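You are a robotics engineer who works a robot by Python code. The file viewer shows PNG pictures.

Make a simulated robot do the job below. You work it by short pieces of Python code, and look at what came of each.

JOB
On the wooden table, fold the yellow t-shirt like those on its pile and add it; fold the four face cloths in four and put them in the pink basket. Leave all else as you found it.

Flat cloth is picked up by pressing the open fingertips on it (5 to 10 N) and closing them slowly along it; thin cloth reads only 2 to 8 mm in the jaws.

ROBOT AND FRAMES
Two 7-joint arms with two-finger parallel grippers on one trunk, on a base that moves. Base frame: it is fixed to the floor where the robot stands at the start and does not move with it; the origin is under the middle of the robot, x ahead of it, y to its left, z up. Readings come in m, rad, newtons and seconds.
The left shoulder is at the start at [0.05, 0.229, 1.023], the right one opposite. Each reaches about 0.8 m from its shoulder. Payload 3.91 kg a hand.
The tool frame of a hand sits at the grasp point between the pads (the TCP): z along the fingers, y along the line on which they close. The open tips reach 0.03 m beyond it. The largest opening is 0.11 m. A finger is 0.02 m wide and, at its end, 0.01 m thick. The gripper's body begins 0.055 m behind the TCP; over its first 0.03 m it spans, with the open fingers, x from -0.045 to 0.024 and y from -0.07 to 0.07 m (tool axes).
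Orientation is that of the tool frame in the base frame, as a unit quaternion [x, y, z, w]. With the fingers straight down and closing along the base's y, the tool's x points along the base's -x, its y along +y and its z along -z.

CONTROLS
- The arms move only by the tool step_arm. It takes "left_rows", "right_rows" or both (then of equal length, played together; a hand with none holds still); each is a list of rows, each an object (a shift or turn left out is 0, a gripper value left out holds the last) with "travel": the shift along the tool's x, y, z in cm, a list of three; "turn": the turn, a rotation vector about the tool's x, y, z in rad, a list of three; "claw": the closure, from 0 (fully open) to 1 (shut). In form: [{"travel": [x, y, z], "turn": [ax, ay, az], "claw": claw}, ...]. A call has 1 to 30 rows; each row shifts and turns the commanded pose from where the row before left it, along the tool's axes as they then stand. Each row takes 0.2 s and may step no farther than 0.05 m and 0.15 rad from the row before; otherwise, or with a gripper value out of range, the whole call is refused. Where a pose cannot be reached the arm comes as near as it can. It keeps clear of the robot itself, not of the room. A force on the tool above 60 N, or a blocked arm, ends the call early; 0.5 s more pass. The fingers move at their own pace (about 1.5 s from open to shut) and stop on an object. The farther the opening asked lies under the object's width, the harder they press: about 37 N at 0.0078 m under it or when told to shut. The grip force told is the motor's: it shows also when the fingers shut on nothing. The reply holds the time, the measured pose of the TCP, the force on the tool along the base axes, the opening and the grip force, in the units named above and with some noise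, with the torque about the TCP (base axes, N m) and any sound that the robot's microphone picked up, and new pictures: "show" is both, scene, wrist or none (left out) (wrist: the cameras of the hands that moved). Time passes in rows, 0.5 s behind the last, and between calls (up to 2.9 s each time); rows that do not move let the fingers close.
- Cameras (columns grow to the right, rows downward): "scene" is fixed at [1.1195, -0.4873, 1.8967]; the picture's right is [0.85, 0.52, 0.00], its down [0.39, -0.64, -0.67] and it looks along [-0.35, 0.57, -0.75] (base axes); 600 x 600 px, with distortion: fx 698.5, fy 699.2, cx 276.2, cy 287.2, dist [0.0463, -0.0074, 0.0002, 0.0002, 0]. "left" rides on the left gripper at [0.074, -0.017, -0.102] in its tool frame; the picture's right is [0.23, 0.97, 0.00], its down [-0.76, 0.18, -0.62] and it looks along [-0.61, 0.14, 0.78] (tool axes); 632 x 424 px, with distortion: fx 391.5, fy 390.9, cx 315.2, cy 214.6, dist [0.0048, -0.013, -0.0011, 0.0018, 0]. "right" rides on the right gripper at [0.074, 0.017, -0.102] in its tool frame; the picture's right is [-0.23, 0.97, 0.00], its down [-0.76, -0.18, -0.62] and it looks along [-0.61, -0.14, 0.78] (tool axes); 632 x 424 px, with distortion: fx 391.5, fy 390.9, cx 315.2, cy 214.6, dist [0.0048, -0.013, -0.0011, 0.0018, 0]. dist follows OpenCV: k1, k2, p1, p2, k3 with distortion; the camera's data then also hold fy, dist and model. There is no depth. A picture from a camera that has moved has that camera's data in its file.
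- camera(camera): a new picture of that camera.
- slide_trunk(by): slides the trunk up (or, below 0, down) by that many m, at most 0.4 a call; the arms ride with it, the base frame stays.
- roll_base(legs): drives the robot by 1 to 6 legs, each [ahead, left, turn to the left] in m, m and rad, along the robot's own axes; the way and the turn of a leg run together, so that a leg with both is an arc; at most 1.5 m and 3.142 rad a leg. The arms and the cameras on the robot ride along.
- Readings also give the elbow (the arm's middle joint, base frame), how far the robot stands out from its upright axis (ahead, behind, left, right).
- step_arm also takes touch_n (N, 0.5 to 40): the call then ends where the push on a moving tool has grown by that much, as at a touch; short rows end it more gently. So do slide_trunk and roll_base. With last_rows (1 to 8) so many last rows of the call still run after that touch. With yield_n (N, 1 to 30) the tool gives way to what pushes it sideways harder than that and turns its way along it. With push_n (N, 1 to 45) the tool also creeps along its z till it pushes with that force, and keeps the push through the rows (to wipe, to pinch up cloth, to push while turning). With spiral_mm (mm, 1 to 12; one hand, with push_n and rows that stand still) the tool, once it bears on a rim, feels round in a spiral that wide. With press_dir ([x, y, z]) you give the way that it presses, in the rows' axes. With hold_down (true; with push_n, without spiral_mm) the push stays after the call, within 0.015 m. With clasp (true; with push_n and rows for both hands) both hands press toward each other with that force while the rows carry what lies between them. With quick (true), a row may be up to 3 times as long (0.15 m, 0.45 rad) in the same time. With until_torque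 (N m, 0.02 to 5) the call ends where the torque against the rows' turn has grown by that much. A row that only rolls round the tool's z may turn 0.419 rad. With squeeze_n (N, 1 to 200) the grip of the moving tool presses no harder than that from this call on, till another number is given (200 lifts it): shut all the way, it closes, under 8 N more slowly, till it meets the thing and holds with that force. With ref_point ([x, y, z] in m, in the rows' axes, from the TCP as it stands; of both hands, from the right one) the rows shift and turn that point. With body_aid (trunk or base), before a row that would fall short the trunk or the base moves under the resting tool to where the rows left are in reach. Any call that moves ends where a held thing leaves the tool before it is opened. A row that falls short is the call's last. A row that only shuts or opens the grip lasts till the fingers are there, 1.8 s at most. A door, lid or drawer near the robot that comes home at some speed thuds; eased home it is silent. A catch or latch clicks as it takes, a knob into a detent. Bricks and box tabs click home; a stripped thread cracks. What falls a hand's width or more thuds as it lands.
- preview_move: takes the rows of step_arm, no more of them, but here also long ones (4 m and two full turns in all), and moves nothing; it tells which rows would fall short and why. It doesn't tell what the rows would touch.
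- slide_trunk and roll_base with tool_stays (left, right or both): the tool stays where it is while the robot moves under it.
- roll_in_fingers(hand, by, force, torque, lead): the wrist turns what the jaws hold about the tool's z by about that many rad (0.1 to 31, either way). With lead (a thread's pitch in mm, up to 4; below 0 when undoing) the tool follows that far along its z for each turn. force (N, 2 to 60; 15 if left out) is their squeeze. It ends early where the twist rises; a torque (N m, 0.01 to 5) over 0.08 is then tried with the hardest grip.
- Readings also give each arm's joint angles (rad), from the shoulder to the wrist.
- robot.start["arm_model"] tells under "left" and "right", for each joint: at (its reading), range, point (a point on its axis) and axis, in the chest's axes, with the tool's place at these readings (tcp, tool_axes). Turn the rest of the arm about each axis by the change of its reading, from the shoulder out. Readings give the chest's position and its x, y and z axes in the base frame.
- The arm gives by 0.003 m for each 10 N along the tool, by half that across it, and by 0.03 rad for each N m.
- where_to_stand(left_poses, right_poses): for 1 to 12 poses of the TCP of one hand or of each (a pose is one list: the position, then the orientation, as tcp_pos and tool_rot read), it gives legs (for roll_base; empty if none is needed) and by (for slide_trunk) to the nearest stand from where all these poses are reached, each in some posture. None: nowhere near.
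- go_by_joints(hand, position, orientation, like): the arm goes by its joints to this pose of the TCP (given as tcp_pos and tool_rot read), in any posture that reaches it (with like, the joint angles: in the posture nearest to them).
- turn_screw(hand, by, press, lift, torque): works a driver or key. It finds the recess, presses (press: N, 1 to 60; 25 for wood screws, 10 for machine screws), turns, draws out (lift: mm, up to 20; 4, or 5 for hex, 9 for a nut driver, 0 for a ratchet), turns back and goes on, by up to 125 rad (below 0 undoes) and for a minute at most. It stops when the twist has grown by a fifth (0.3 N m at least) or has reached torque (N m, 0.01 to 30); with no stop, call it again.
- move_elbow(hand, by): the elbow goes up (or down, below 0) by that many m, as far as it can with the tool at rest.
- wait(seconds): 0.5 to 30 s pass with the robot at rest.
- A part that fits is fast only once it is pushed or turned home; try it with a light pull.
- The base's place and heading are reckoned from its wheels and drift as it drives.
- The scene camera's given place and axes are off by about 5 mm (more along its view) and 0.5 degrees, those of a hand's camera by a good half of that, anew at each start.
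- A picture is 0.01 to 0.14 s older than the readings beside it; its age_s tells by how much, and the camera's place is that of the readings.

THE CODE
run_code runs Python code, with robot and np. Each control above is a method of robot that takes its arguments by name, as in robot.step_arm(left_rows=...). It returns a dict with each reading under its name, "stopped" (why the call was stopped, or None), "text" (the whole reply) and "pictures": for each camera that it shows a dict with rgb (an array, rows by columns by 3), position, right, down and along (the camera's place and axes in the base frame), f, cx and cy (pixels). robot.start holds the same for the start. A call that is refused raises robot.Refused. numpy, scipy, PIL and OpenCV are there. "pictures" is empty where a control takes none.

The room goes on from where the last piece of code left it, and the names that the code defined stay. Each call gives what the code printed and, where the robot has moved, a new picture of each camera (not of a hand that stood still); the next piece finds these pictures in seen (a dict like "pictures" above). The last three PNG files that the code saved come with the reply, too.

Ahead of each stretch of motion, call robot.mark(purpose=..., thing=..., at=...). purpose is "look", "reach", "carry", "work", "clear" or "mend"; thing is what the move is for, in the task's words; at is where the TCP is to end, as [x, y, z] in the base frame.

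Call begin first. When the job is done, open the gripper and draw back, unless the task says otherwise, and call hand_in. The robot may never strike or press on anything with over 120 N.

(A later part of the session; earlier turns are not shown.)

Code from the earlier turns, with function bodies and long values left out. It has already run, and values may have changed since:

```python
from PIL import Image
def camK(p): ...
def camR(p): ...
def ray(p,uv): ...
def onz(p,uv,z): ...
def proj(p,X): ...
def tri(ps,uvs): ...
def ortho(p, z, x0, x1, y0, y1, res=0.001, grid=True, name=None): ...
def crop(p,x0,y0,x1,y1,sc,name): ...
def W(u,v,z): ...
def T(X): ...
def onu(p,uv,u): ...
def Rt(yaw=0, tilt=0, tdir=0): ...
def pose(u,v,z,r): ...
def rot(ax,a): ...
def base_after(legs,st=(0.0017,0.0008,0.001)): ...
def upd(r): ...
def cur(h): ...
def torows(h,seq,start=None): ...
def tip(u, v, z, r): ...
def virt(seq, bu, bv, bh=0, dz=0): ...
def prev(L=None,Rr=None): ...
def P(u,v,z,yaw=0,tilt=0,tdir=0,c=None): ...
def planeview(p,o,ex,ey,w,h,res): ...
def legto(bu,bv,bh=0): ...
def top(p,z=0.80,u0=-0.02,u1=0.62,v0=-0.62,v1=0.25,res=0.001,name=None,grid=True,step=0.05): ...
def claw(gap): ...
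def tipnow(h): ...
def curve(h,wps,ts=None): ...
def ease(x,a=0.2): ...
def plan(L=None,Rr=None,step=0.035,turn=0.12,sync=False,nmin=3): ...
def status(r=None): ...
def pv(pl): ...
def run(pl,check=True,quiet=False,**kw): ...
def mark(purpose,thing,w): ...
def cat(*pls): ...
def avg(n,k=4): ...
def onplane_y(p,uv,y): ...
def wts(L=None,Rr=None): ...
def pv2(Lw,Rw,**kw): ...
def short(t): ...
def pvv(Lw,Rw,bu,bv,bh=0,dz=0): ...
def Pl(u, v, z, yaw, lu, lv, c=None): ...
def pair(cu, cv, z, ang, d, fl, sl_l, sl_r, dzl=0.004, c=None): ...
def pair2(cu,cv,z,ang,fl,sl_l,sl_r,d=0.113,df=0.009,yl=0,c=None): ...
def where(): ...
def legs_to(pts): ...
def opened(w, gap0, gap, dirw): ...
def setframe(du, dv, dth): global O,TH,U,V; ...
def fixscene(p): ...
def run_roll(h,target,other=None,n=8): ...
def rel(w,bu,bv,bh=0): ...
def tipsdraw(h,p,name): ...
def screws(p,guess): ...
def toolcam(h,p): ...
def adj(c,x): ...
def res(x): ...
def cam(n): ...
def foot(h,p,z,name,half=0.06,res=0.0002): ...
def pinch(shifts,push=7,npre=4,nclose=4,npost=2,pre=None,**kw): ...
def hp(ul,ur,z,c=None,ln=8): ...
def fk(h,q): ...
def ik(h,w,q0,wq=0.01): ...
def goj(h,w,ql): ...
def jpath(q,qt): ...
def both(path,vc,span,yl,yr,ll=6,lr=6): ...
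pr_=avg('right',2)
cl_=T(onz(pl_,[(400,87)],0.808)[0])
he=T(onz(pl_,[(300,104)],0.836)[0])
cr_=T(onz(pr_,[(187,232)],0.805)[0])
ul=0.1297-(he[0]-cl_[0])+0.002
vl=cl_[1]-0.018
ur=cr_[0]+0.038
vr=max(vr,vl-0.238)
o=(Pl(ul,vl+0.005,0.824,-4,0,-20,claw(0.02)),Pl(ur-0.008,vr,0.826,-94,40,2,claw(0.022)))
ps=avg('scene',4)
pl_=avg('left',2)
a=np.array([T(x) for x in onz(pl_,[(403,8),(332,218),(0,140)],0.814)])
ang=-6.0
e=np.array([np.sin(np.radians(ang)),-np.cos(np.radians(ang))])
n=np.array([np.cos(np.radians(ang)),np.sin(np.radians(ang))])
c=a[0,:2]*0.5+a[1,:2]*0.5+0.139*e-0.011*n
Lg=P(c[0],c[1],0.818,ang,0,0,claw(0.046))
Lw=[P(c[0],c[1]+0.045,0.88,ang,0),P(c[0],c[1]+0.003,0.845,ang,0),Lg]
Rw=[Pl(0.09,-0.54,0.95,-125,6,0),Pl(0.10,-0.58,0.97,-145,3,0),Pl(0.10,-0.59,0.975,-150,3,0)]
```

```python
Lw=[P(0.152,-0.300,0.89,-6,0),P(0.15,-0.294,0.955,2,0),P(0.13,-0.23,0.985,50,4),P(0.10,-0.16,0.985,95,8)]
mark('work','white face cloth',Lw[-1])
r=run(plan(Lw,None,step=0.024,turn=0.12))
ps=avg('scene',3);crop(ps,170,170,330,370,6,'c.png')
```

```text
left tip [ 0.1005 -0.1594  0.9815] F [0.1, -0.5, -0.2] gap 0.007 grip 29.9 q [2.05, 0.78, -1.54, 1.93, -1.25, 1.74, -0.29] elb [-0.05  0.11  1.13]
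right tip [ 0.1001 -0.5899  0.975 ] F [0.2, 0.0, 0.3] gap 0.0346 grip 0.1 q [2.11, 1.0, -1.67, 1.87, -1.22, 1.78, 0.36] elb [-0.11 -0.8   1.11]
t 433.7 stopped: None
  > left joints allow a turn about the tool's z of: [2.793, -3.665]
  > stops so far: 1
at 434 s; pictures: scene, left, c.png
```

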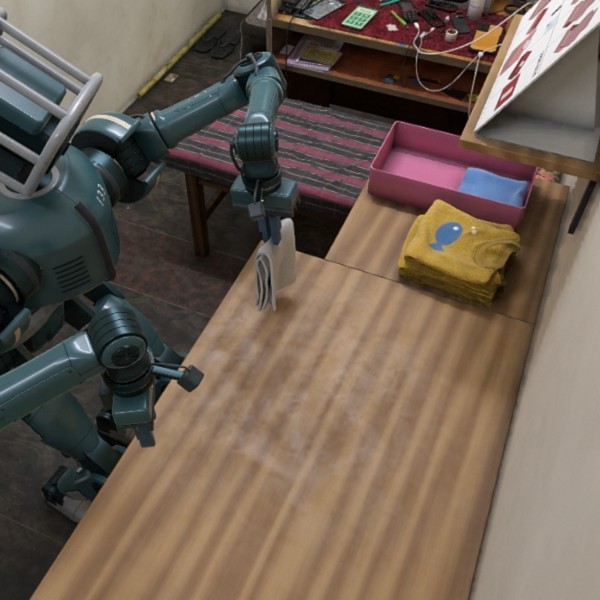

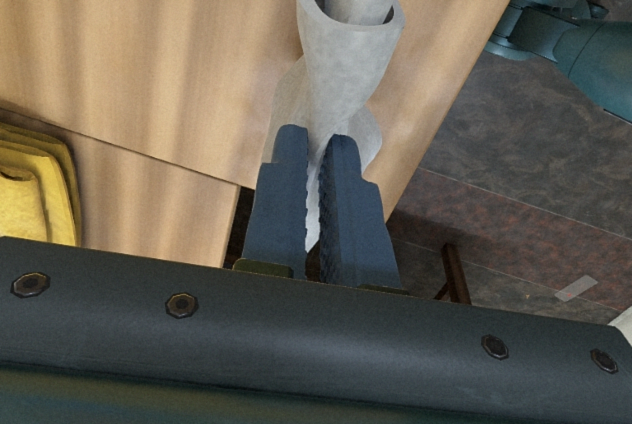

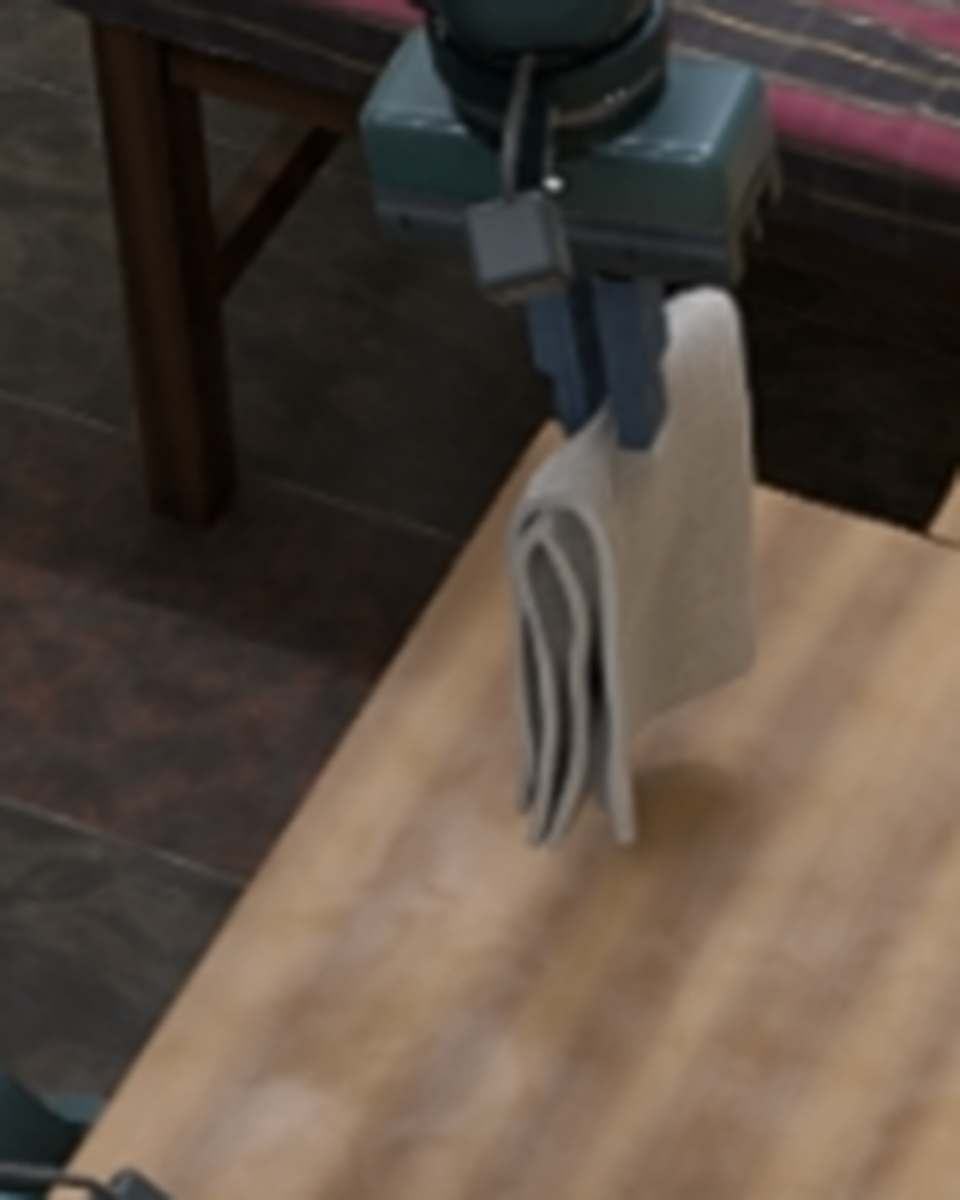

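```python
mark('carry','white face cloth',P(0.485,0.33,0.858,91,40))
r=upd(robot.roll_base(legs=legs_to([(-0.30,-0.11,-16)])));print(where(),r['stopped'],tipnow('left'))
assert r['stopped'] is None
Lw=[P(0.105,0.10,0.97,88,13),P(0.095,0.26,0.955,91,16),P(0.10,0.326,0.948,91,15)]
r=run(plan(Lw,None,step=0.035))
pl_=avg('left',2);top(pl_,z=0.884,u0=0.05,u1=0.4,v0=0.2,v1=0.55,res=0.0005,name='l.png',step=0.05)
for ln in (32,38,44): print(ln,short(prev([P(0.18,0.33,0.925,91,12),P(0.25,0.33,0.878,91,12),P(0.31,0.33,0.874,91,18),P(0.40,0.33,0.90,91,ln-6),P(0.45,0.33,0.892,91,ln),P(0.485,0.33,0.858,91,ln)])))
```

```text
(array([-0.3  , -0.112]), -15.9) None [ 0.13831908 -0.0680221   0.98116194]
left tip [0.0997 0.3269 0.9481] F [-0.1, -0.3, -0.1] gap 0.0069 grip 29.0 q [1.76, 1.96, -1.2, 2.01, -1.48, 1.85, -1.23] elb [-0.21  0.4   1.01]
right tip [ 0.0247 -0.4831  0.9746] F [0.2, 0.1, 0.5] gap 0.0346 grip 0.0 q [2.11, 1.0, -1.67, 1.87, -1.22, 1.79, 0.36] elb [-0.23 -0.63  1.11]
t 440.0 stopped: None
  > left joints allow a turn about the tool's z of: [1.745, -4.189]
  > stops so far: 1
32 every row is in reach
38 every row is in reach
44 every row is in reach
at 441 s; pictures: scene, right, left, l.png
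```

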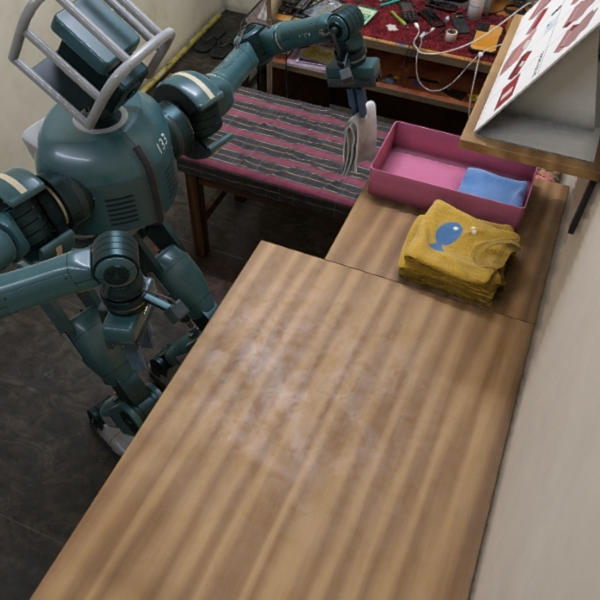

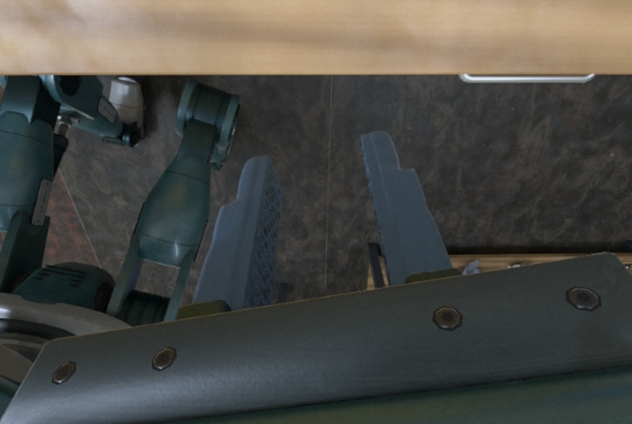

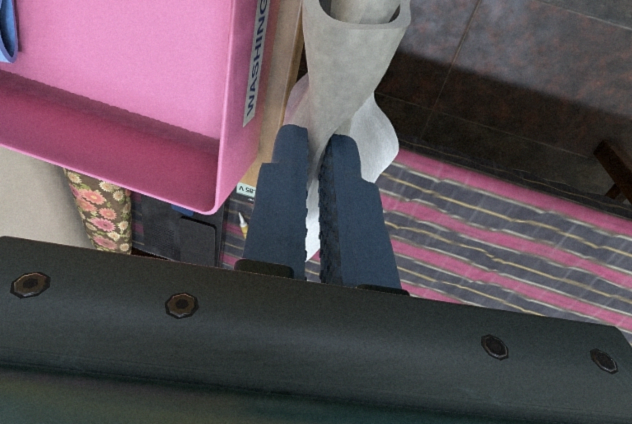

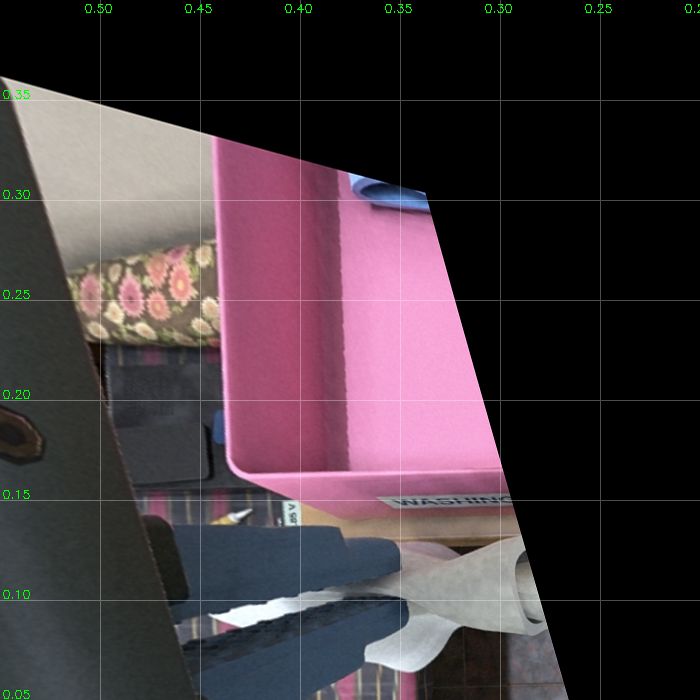

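```python
Lw=[P(0.18,0.327,0.922,92,12),P(0.25,0.328,0.876,92,12),P(0.31,0.329,0.872,92,18),P(0.385,0.33,0.895,92,29)]
r=run(plan(Lw,None,step=0.022))
ps=avg('scene',4);crop(ps,380,110,540,220,7,'c.png')
```

```text
left tip [0.3857 0.3312 0.8952] F [-0.4, 0.0, 0.1] gap 0.0067 grip 29.0 q [1.51, 1.31, -1.26, 1.18, -1.75, 1.3, -1.41] elb [-0.01  0.35  1.02]
right tip [ 0.0247 -0.483   0.9749] F [0.3, 0.0, 0.5] gap 0.0346 grip 0.1 q [2.11, 1.01, -1.67, 1.88, -1.23, 1.78, 0.36] elb [-0.23 -0.63  1.11]
t 445.4 stopped: None
  > left joints allow a turn about the tool's z of: [1.571, -4.363]
  > stops so far: 1
at 446 s; pictures: scene, left, c.png
```

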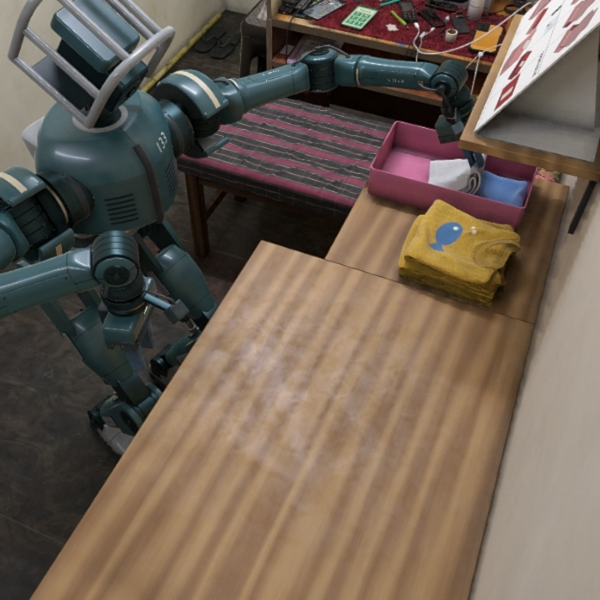

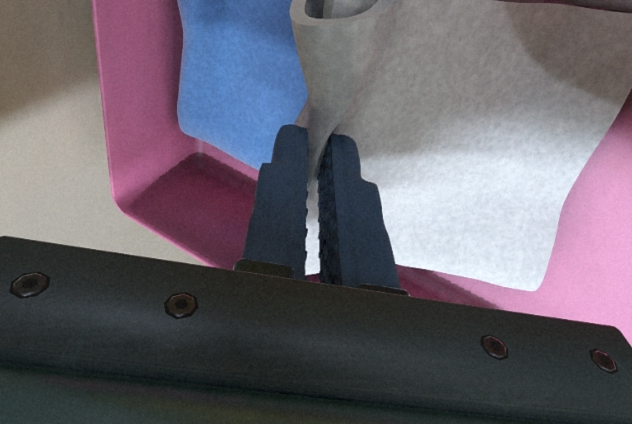

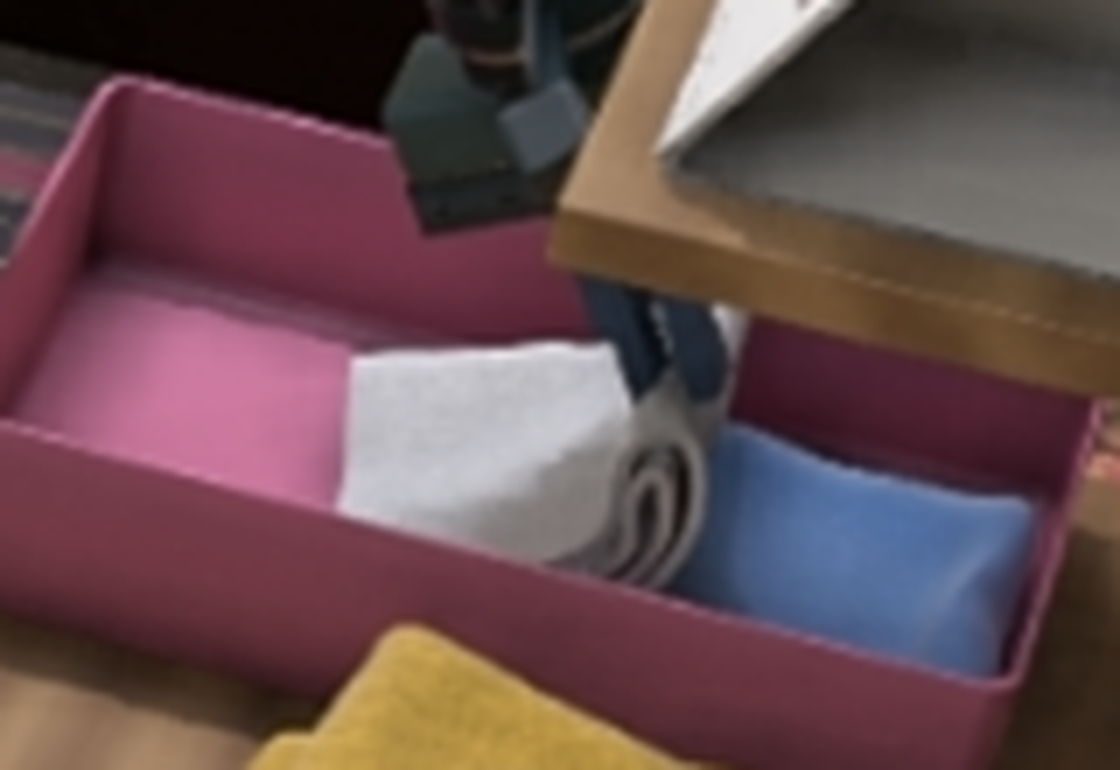

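```python
print(T(onz(avg('left',1),[(539,290)],0.828)[0]))
Lw=[P(0.41,0.329,0.922,92,36),P(0.448,0.329,0.922,92,40),P(0.476,0.329,0.892,92,38),P(0.487,0.329,0.86,92,34)]
r=run(plan(Lw,None,step=0.018))
ps=avg('scene',4);crop(ps,380,110,540,220,7,'c.png')
```

```text
[0.26821981 0.38079362 0.828     ]
left tip [0.4869 0.328  0.8604] F [-0.7, 0.0, 0.5] gap 0.0066 grip 28.4 q [1.5, 0.92, -1.22, 0.52, -1.75, 1.08, -1.71] elb [0.07 0.26 1.02]
right tip [ 0.0247 -0.4831  0.9746] F [0.3, 0.0, 0.4] gap 0.0346 grip 0.1 q [2.11, 1.01, -1.67, 1.88, -1.23, 1.78, 0.36] elb [-0.23 -0.63  1.11]
t 451.3 stopped: None
  > left joints allow a turn about the tool's z of: [1.222, -4.712]
  > stops so far: 1
at 451 s; pictures: scene, left, c.png
```

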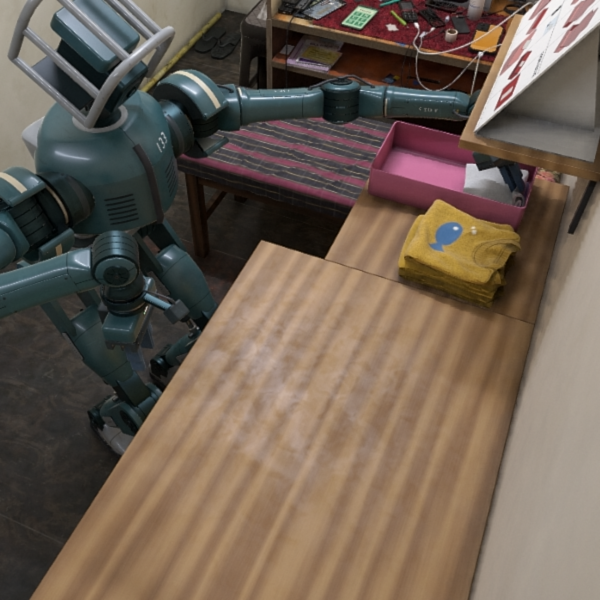

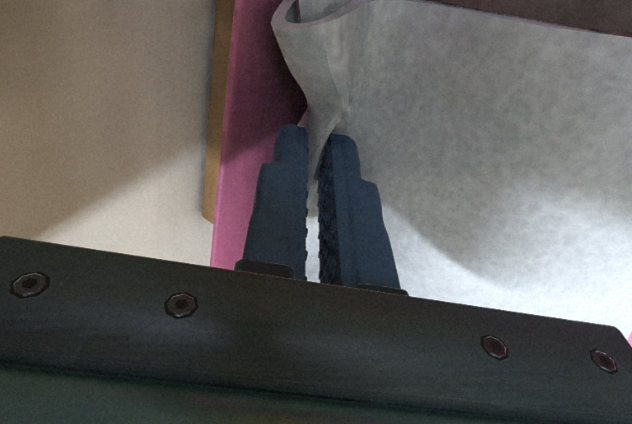

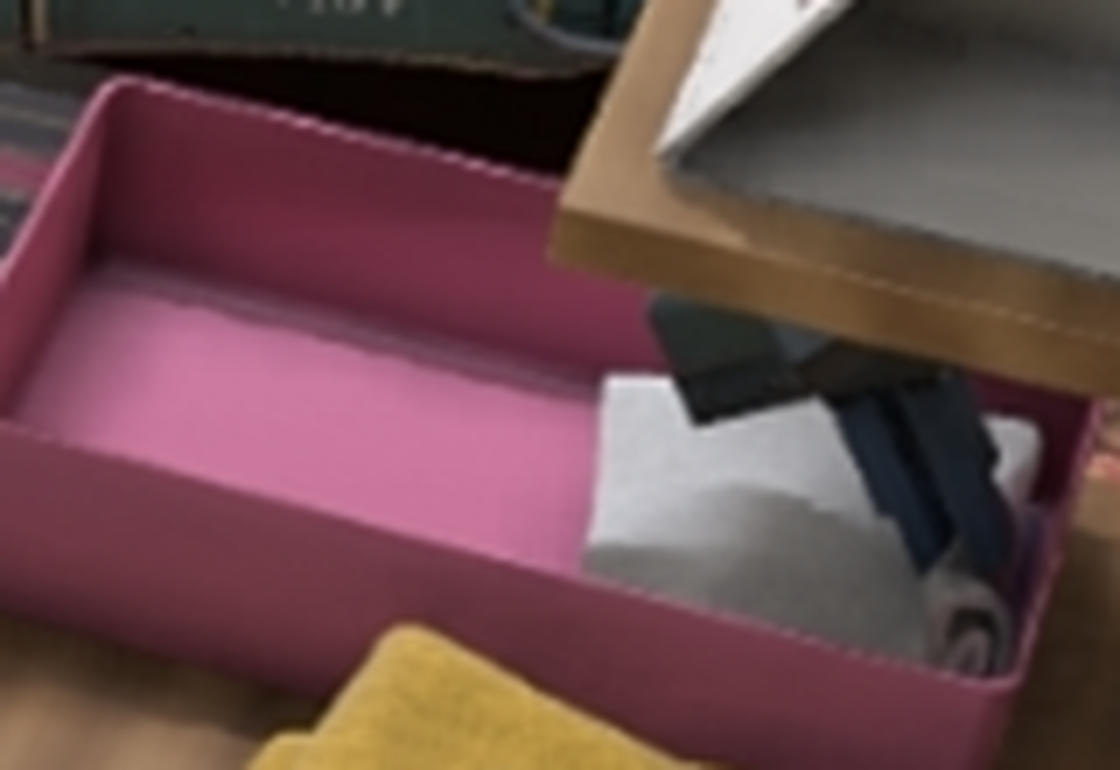

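```python
o=P(0.484,0.329,0.861,92,34,0,claw(0.022))
Lw=[P(0.466,0.329,0.892,92,36),Pl(0.39,0.325,0.935,92,34,-6),Pl(0.32,0.30,0.965,92,28,-15,claw(0.036))]
mark('clear','white face cloth',Lw[-1])
run({'left':[o,o,o]},quiet=True)
r=run(plan(Lw,None,step=0.03))
ps=avg('scene',4);crop(ps,410,125,550,225,8,'c.png')
pl_=avg('left',2);Image.fromarray(pl_['rgb']).resize((1264,848),Image.LANCZOS).save('l.png')
```

```text
left tip [0.32   0.2999 0.9654] F [0.1, 0.1, 0.0] gap 0.0346 grip 0.1 q [1.55, 1.46, -1.11, 1.34, -1.49, 1.48, -1.37] elb [-0.06  0.37  1.03]
right tip [ 0.0247 -0.483   0.9747] F [0.5, 0.1, 0.6] gap 0.0346 grip 0.1 q [2.11, 1.01, -1.67, 1.88, -1.23, 1.78, 0.36] elb [-0.23 -0.63  1.11]
t 454.4 stopped: None
  > left joints allow a turn about the tool's z of: [1.571, -4.363]
  > stops so far: 1
at 454 s; pictures: scene, left, c.png, l.png
```

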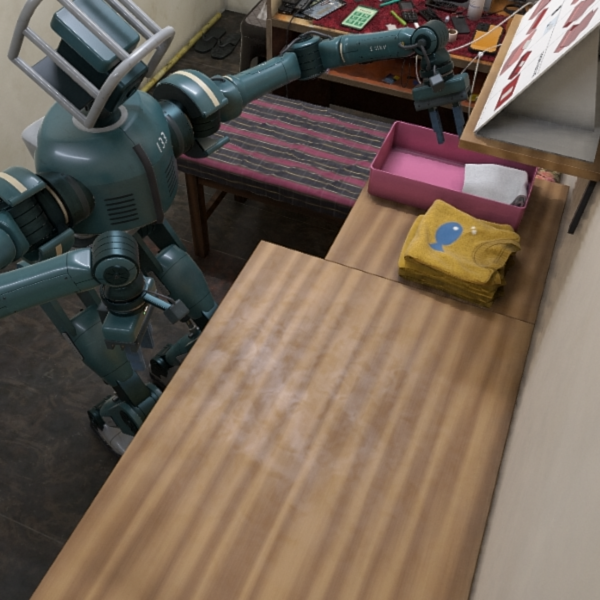

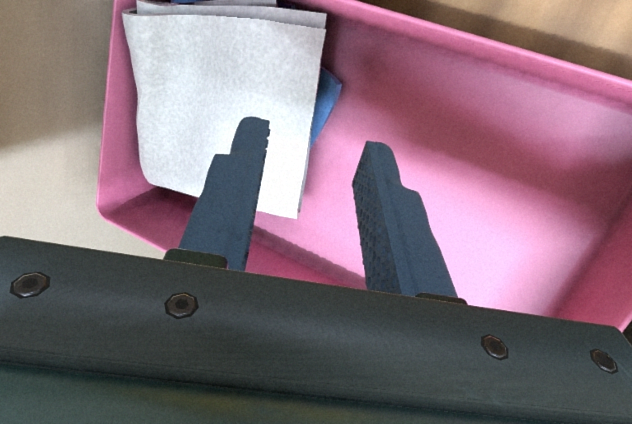

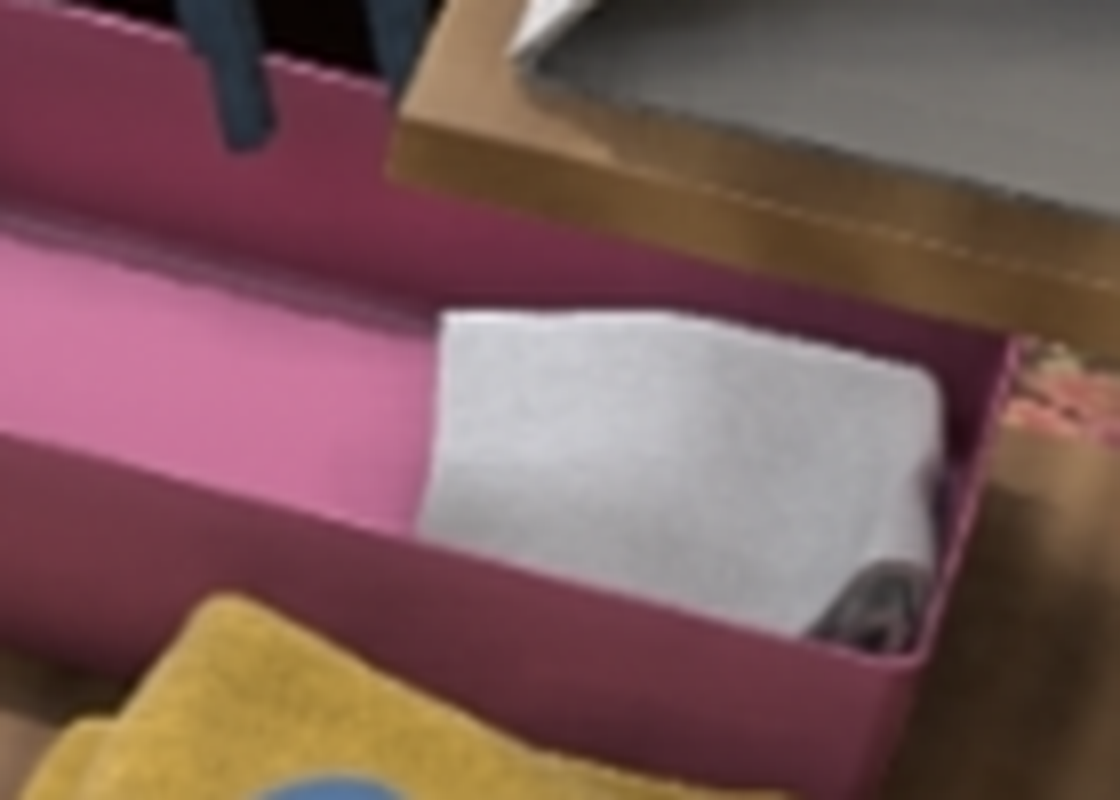

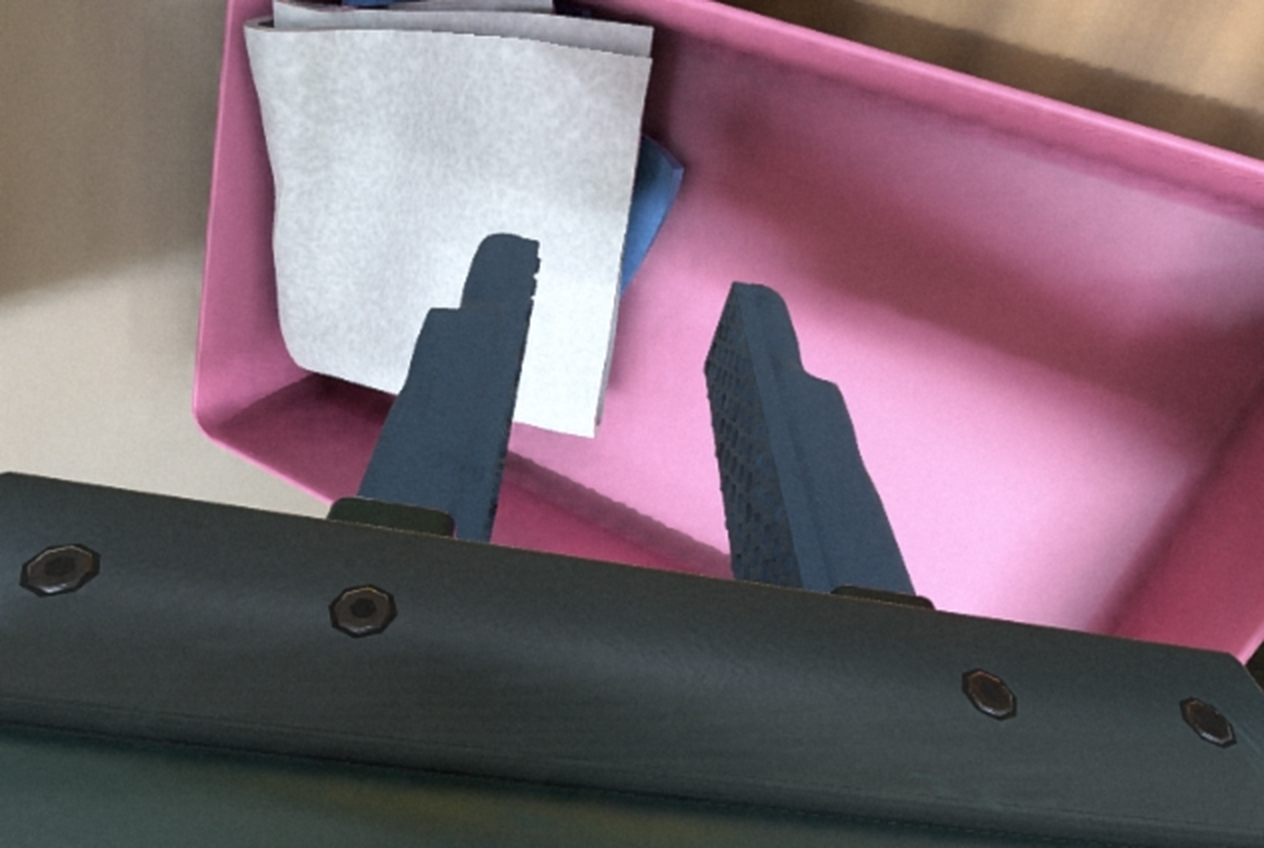

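```python
pl_=avg('left',6);im=dict(pl_);im['rgb']=np.clip((pl_['rgb']/255.)**0.7*255,0,255).astype(np.uint8)
top(im,z=0.82,u0=0.28,u1=0.56,v0=0.2,v1=0.47,res=0.0003,name='l.png',step=0.02)
crop(im,230,0,380,160,6,'l2.png')
for z in (0.81,0.82,0.83): print(z,[np.round(T(x),3) for x in onz(pl_,[(341,84),(322,69),(311,145)],z)])
```

```text
0.81 [array([0.371, 0.283, 0.81 ]), array([0.389, 0.278, 0.81 ]), array([0.378, 0.335, 0.81 ])]
0.82 [array([0.367, 0.282, 0.82 ]), array([0.385, 0.277, 0.82 ]), array([0.375, 0.333, 0.82 ])]
0.83 [array([0.364, 0.282, 0.83 ]), array([0.381, 0.277, 0.83 ]), array([0.371, 0.33 , 0.83 ])]
at 454 s; pictures: l.png, l2.png
```

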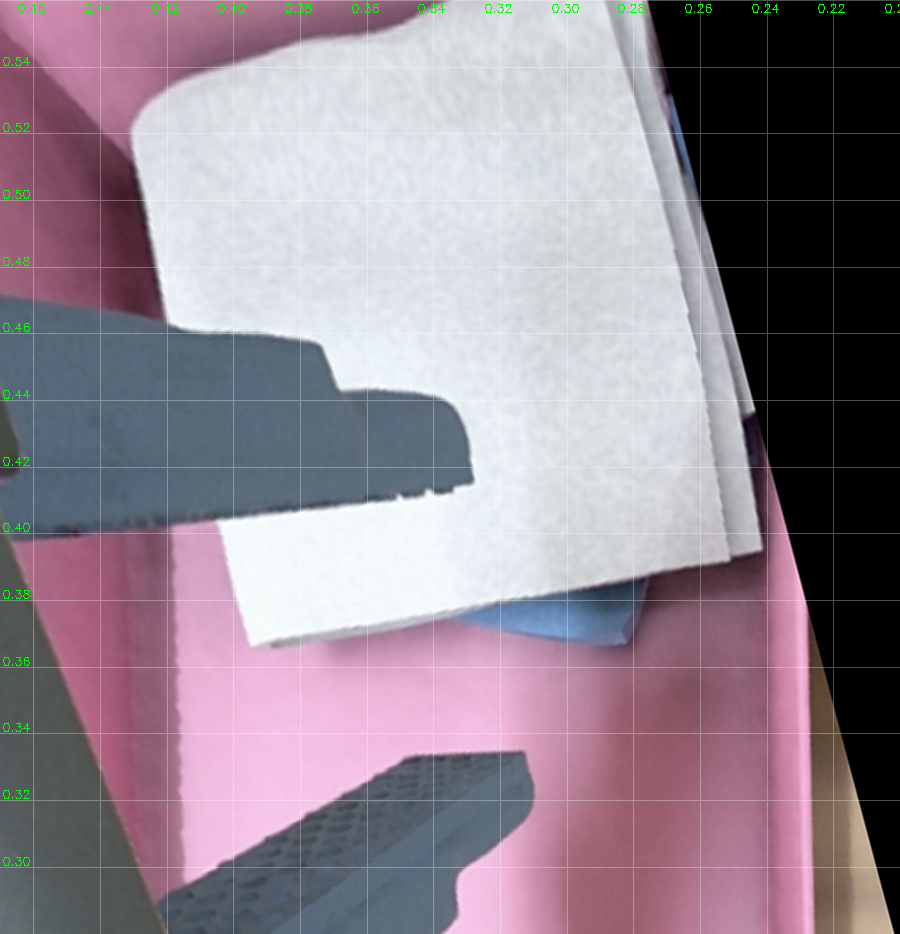

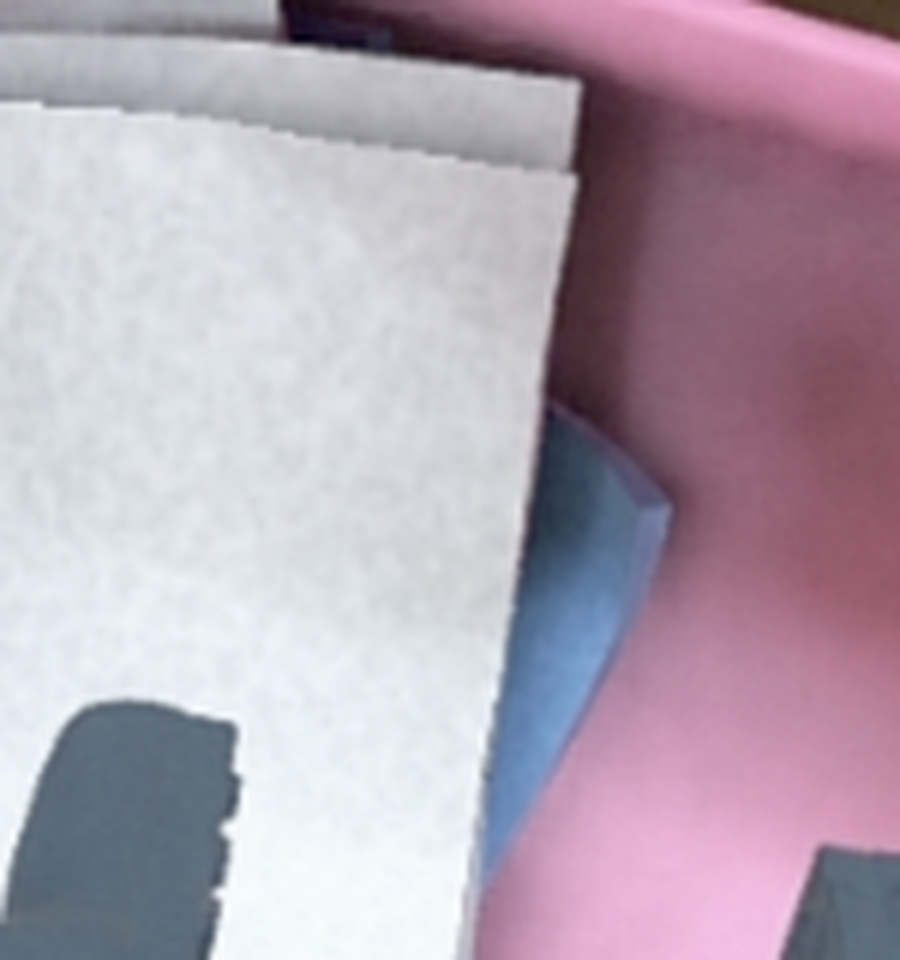

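```python
w=Pl(0.25,0.325,0.90,25,36,0,claw(0.036))
mark('look','blue face cloth',w)
r=run(plan([Pl(0.27,0.31,0.93,55,32,-6),w],None,step=0.03,turn=0.14))
p2=avg('left',6);im=dict(p2);im['rgb']=np.clip((p2['rgb']/255.)**0.7*255,0,255).astype(np.uint8)
Image.fromarray(im['rgb']).resize((1264,848),Image.LANCZOS).save('l.png')
```

```text
left tip [0.2507 0.3257 0.9   ] F [0.0, -0.3, 0.1] gap 0.0346 grip 0.0 q [1.48, 1.84, -1.31, 1.87, -1.7, 1.13, -2.35] elb [-0.17  0.4   1.03]
right tip [ 0.0247 -0.4831  0.9747] F [0.2, 0.1, 0.3] gap 0.0346 grip 0.1 q [2.11, 1.0, -1.67, 1.87, -1.22, 1.78, 0.36] elb [-0.23 -0.63  1.11]
t 457.0 stopped: None
  > left joints allow a turn about the tool's z of: [0.524, -5.236]
  > stops so far: 1
at 457 s; pictures: scene, left, l.png
```

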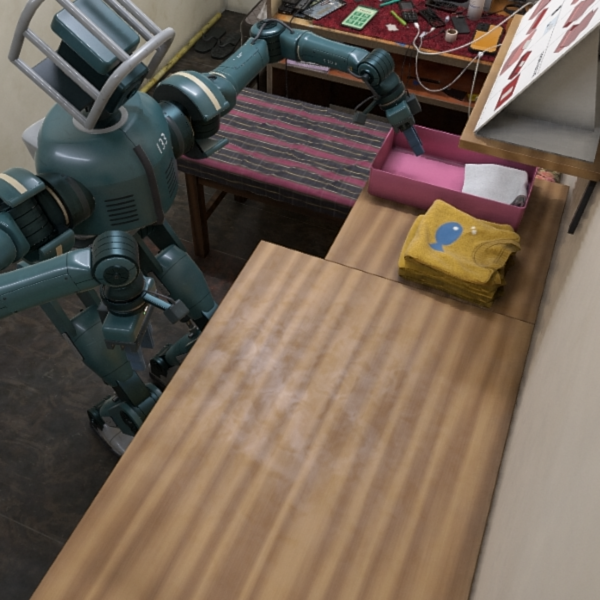

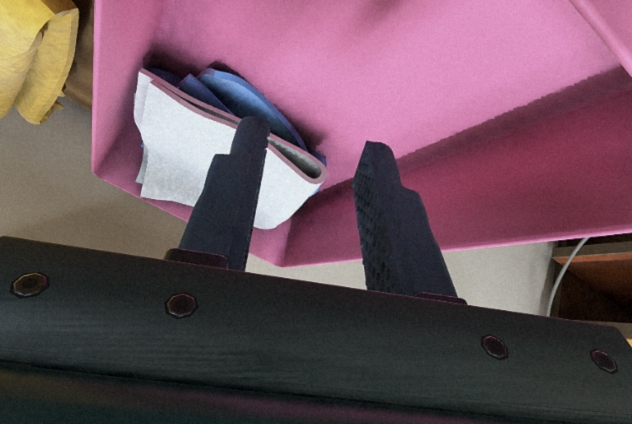

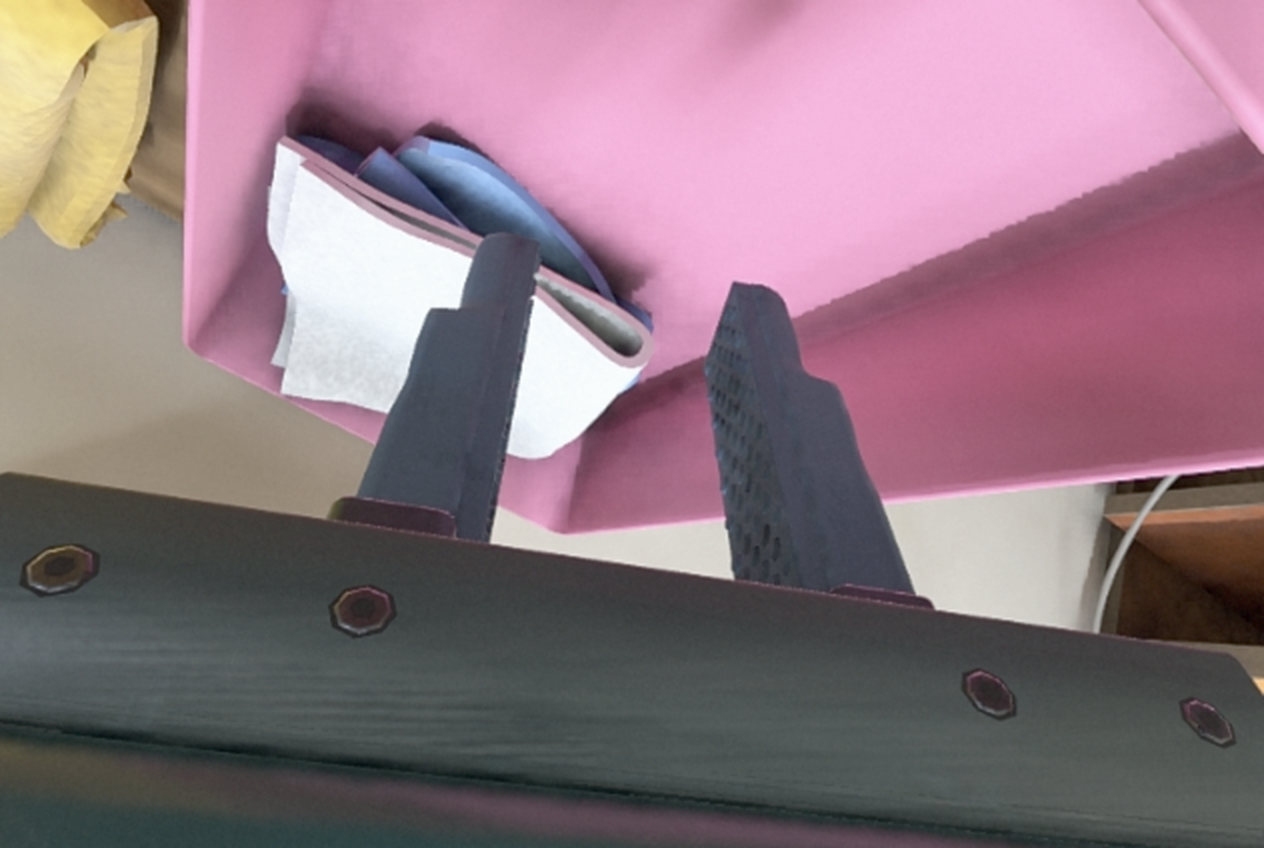

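```python
sub=Image.fromarray(np.clip((p2['rgb']/255.)**0.55*255,0,255).astype(np.uint8)).crop((115,45,345,245)).resize((1380,1200),Image.LANCZOS).rotate(180);sub.save('l.png')
for nm,a,b in [('white top corner',(326,29),(152,81)),('white 2nd',(327,13),(140,69)),('white crease',(297,218),(322,183)),('blue',(341,84),(209,69))]:
    X,e=tri([pl_,p2],[a,b]);print(nm,T(X).round(3),e)
for nm,b in [('blue b',(190,75)),('blue c',(150,68)),('blue crease',(325,160))]:
    print(nm,[np.round(T(onz(p2,[b],z)[0]),3) for z in (0.81,0.82,0.83,0.84)])
```

```text
white top corner [0.379 0.252 0.849] [array([0., 0.]), array([-0.1, -0. ])]
white 2nd [0.384 0.243 0.845] [array([ 0.2, -0.5]), array([0.5, 0.4])]
white crease [0.354 0.378 0.857] [array([-0.1,  0.5]), array([-0.4, -0.4])]
blue [0.365 0.28  0.827] [array([ 1.3, -2.9]), array([2.7, 2.3])]
blue b [array([0.416, 0.268, 0.81 ]), array([0.398, 0.269, 0.82 ]), array([0.38 , 0.269, 0.83 ]), array([0.362, 0.27 , 0.84 ])]
blue c [array([0.443, 0.24 , 0.81 ]), array([0.424, 0.242, 0.82 ]), array([0.404, 0.244, 0.83 ]), array([0.384, 0.247, 0.84 ])]
blue crease [array([0.406, 0.395, 0.81 ]), array([0.389, 0.388, 0.82 ]), array([0.371, 0.381, 0.83 ]), array([0.354, 0.374, 0.84 ])]
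at 457 s; pictures: l.png
```

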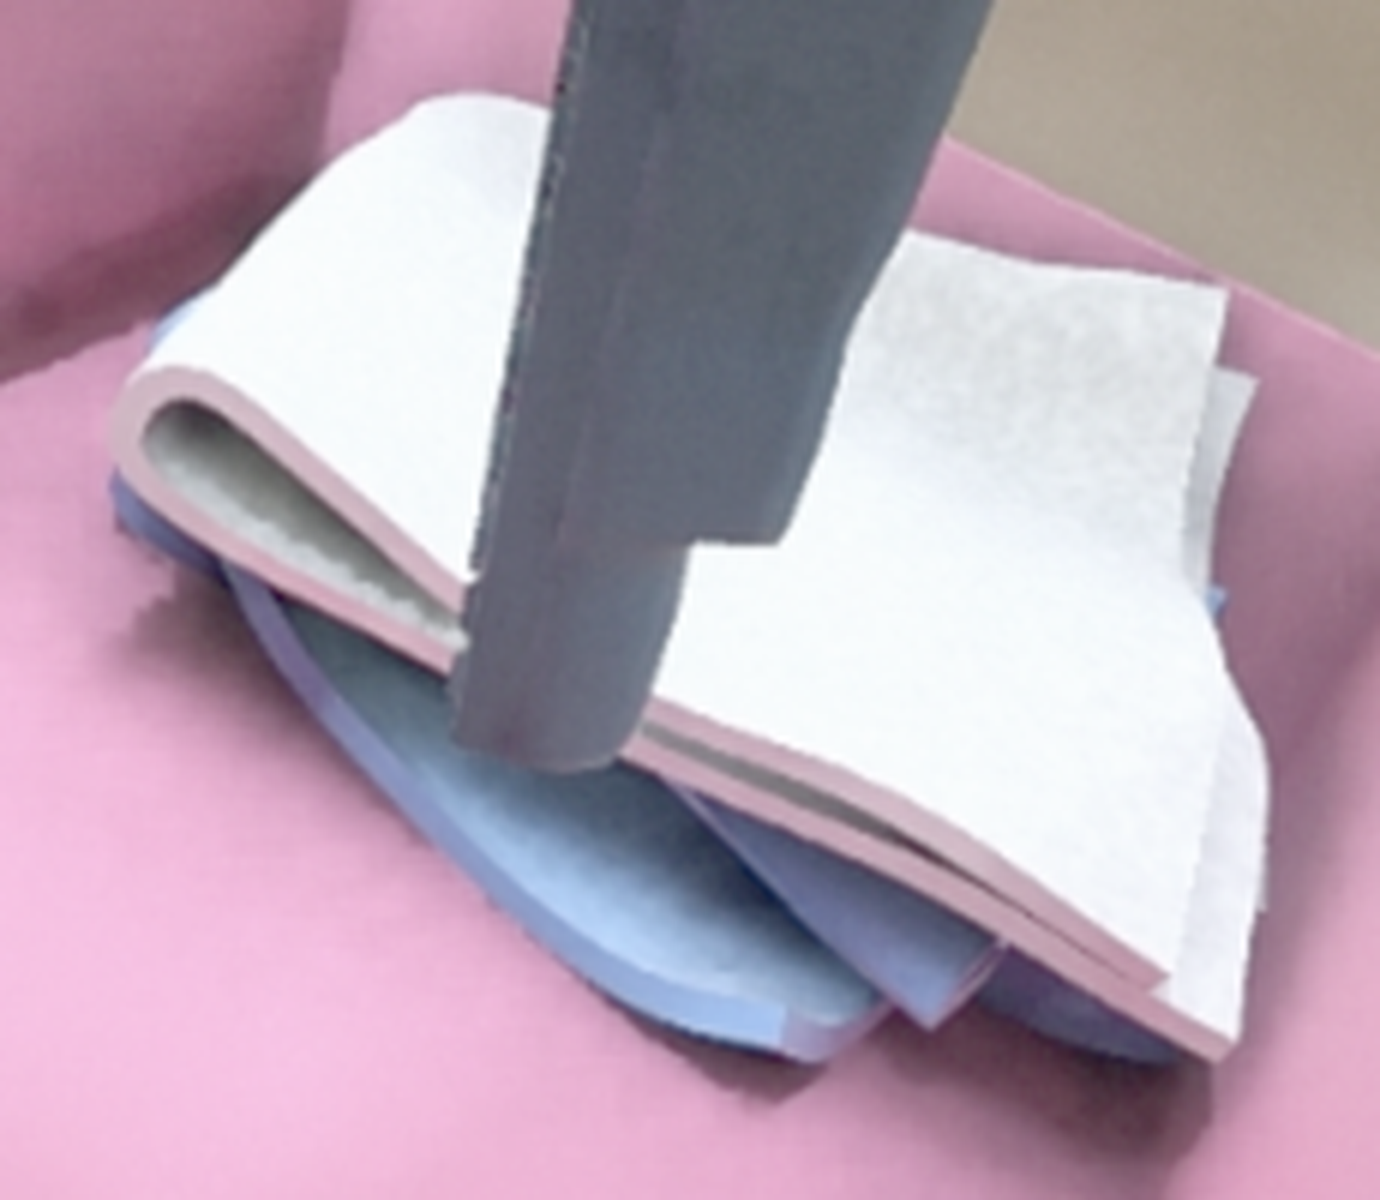

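```python
pre=P(0.343,0.311,0.850,100,55,8,claw(0.03))
Lw=[P(0.30,0.318,0.895,70,45,4,claw(0.03)),pre]
mark('mend','white face cloth',P(0.388,0.318,0.846,100,55,8))
r=run(plan(Lw,None,step=0.02,turn=0.13),touch_n=4) if False else run(plan([P(0.29,0.32,0.90,65,43,4,claw(0.03)),P(0.325,0.312,0.875,100,54,8,claw(0.03))],None,step=0.025,turn=0.13))
r=run(plan([pre],None,step=0.008),touch_n=4)
p2=avg('left',3);Image.fromarray(np.clip((p2['rgb']/255.)**0.7*255,0,255).astype(np.uint8)).resize((1264,848),Image.LANCZOS).save('l.png')
ps=avg('scene',3);crop(ps,360,90,540,225,6,'c.png')
```

```text
left tip [0.3251 0.3117 0.8757] F [-0.3, 0.4, 0.5] gap 0.0315 grip 0.0 q [1.49, 1.73, -1.55, 1.89, -2.26, 0.78, -0.65] elb [-0.13  0.4   1.02]
right tip [ 0.0247 -0.4831  0.9747] F [0.3, 0.1, 0.5] gap 0.0346 grip 0.0 q [2.11, 1.01, -1.67, 1.87, -1.22, 1.78, 0.36] elb [-0.23 -0.63  1.11]
t 459.9 stopped: None
  > left joints allow a turn about the tool's z of: [2.443, -3.665]
  > stops so far: 1
left tip [0.3424 0.3112 0.849 ] F [-0.4, 0.3, 0.5] gap 0.0315 grip 0.1 q [1.45, 1.67, -1.6, 1.82, -2.36, 0.7, -0.54] elb [-0.11  0.39  1.02]
right tip [ 0.0246 -0.483   0.9747] F [0.1, 0.1, 0.4] gap 0.0346 grip 0.1 q [2.11, 1.01, -1.67, 1.87, -1.22, 1.78, 0.36] elb [-0.23 -0.63  1.11]
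t 461.7 stopped: None
  > left joints allow a turn about the tool's z of: [2.443, -3.491]
  > stops so far: 1
at 462 s; pictures: scene, left, l.png, c.png
```

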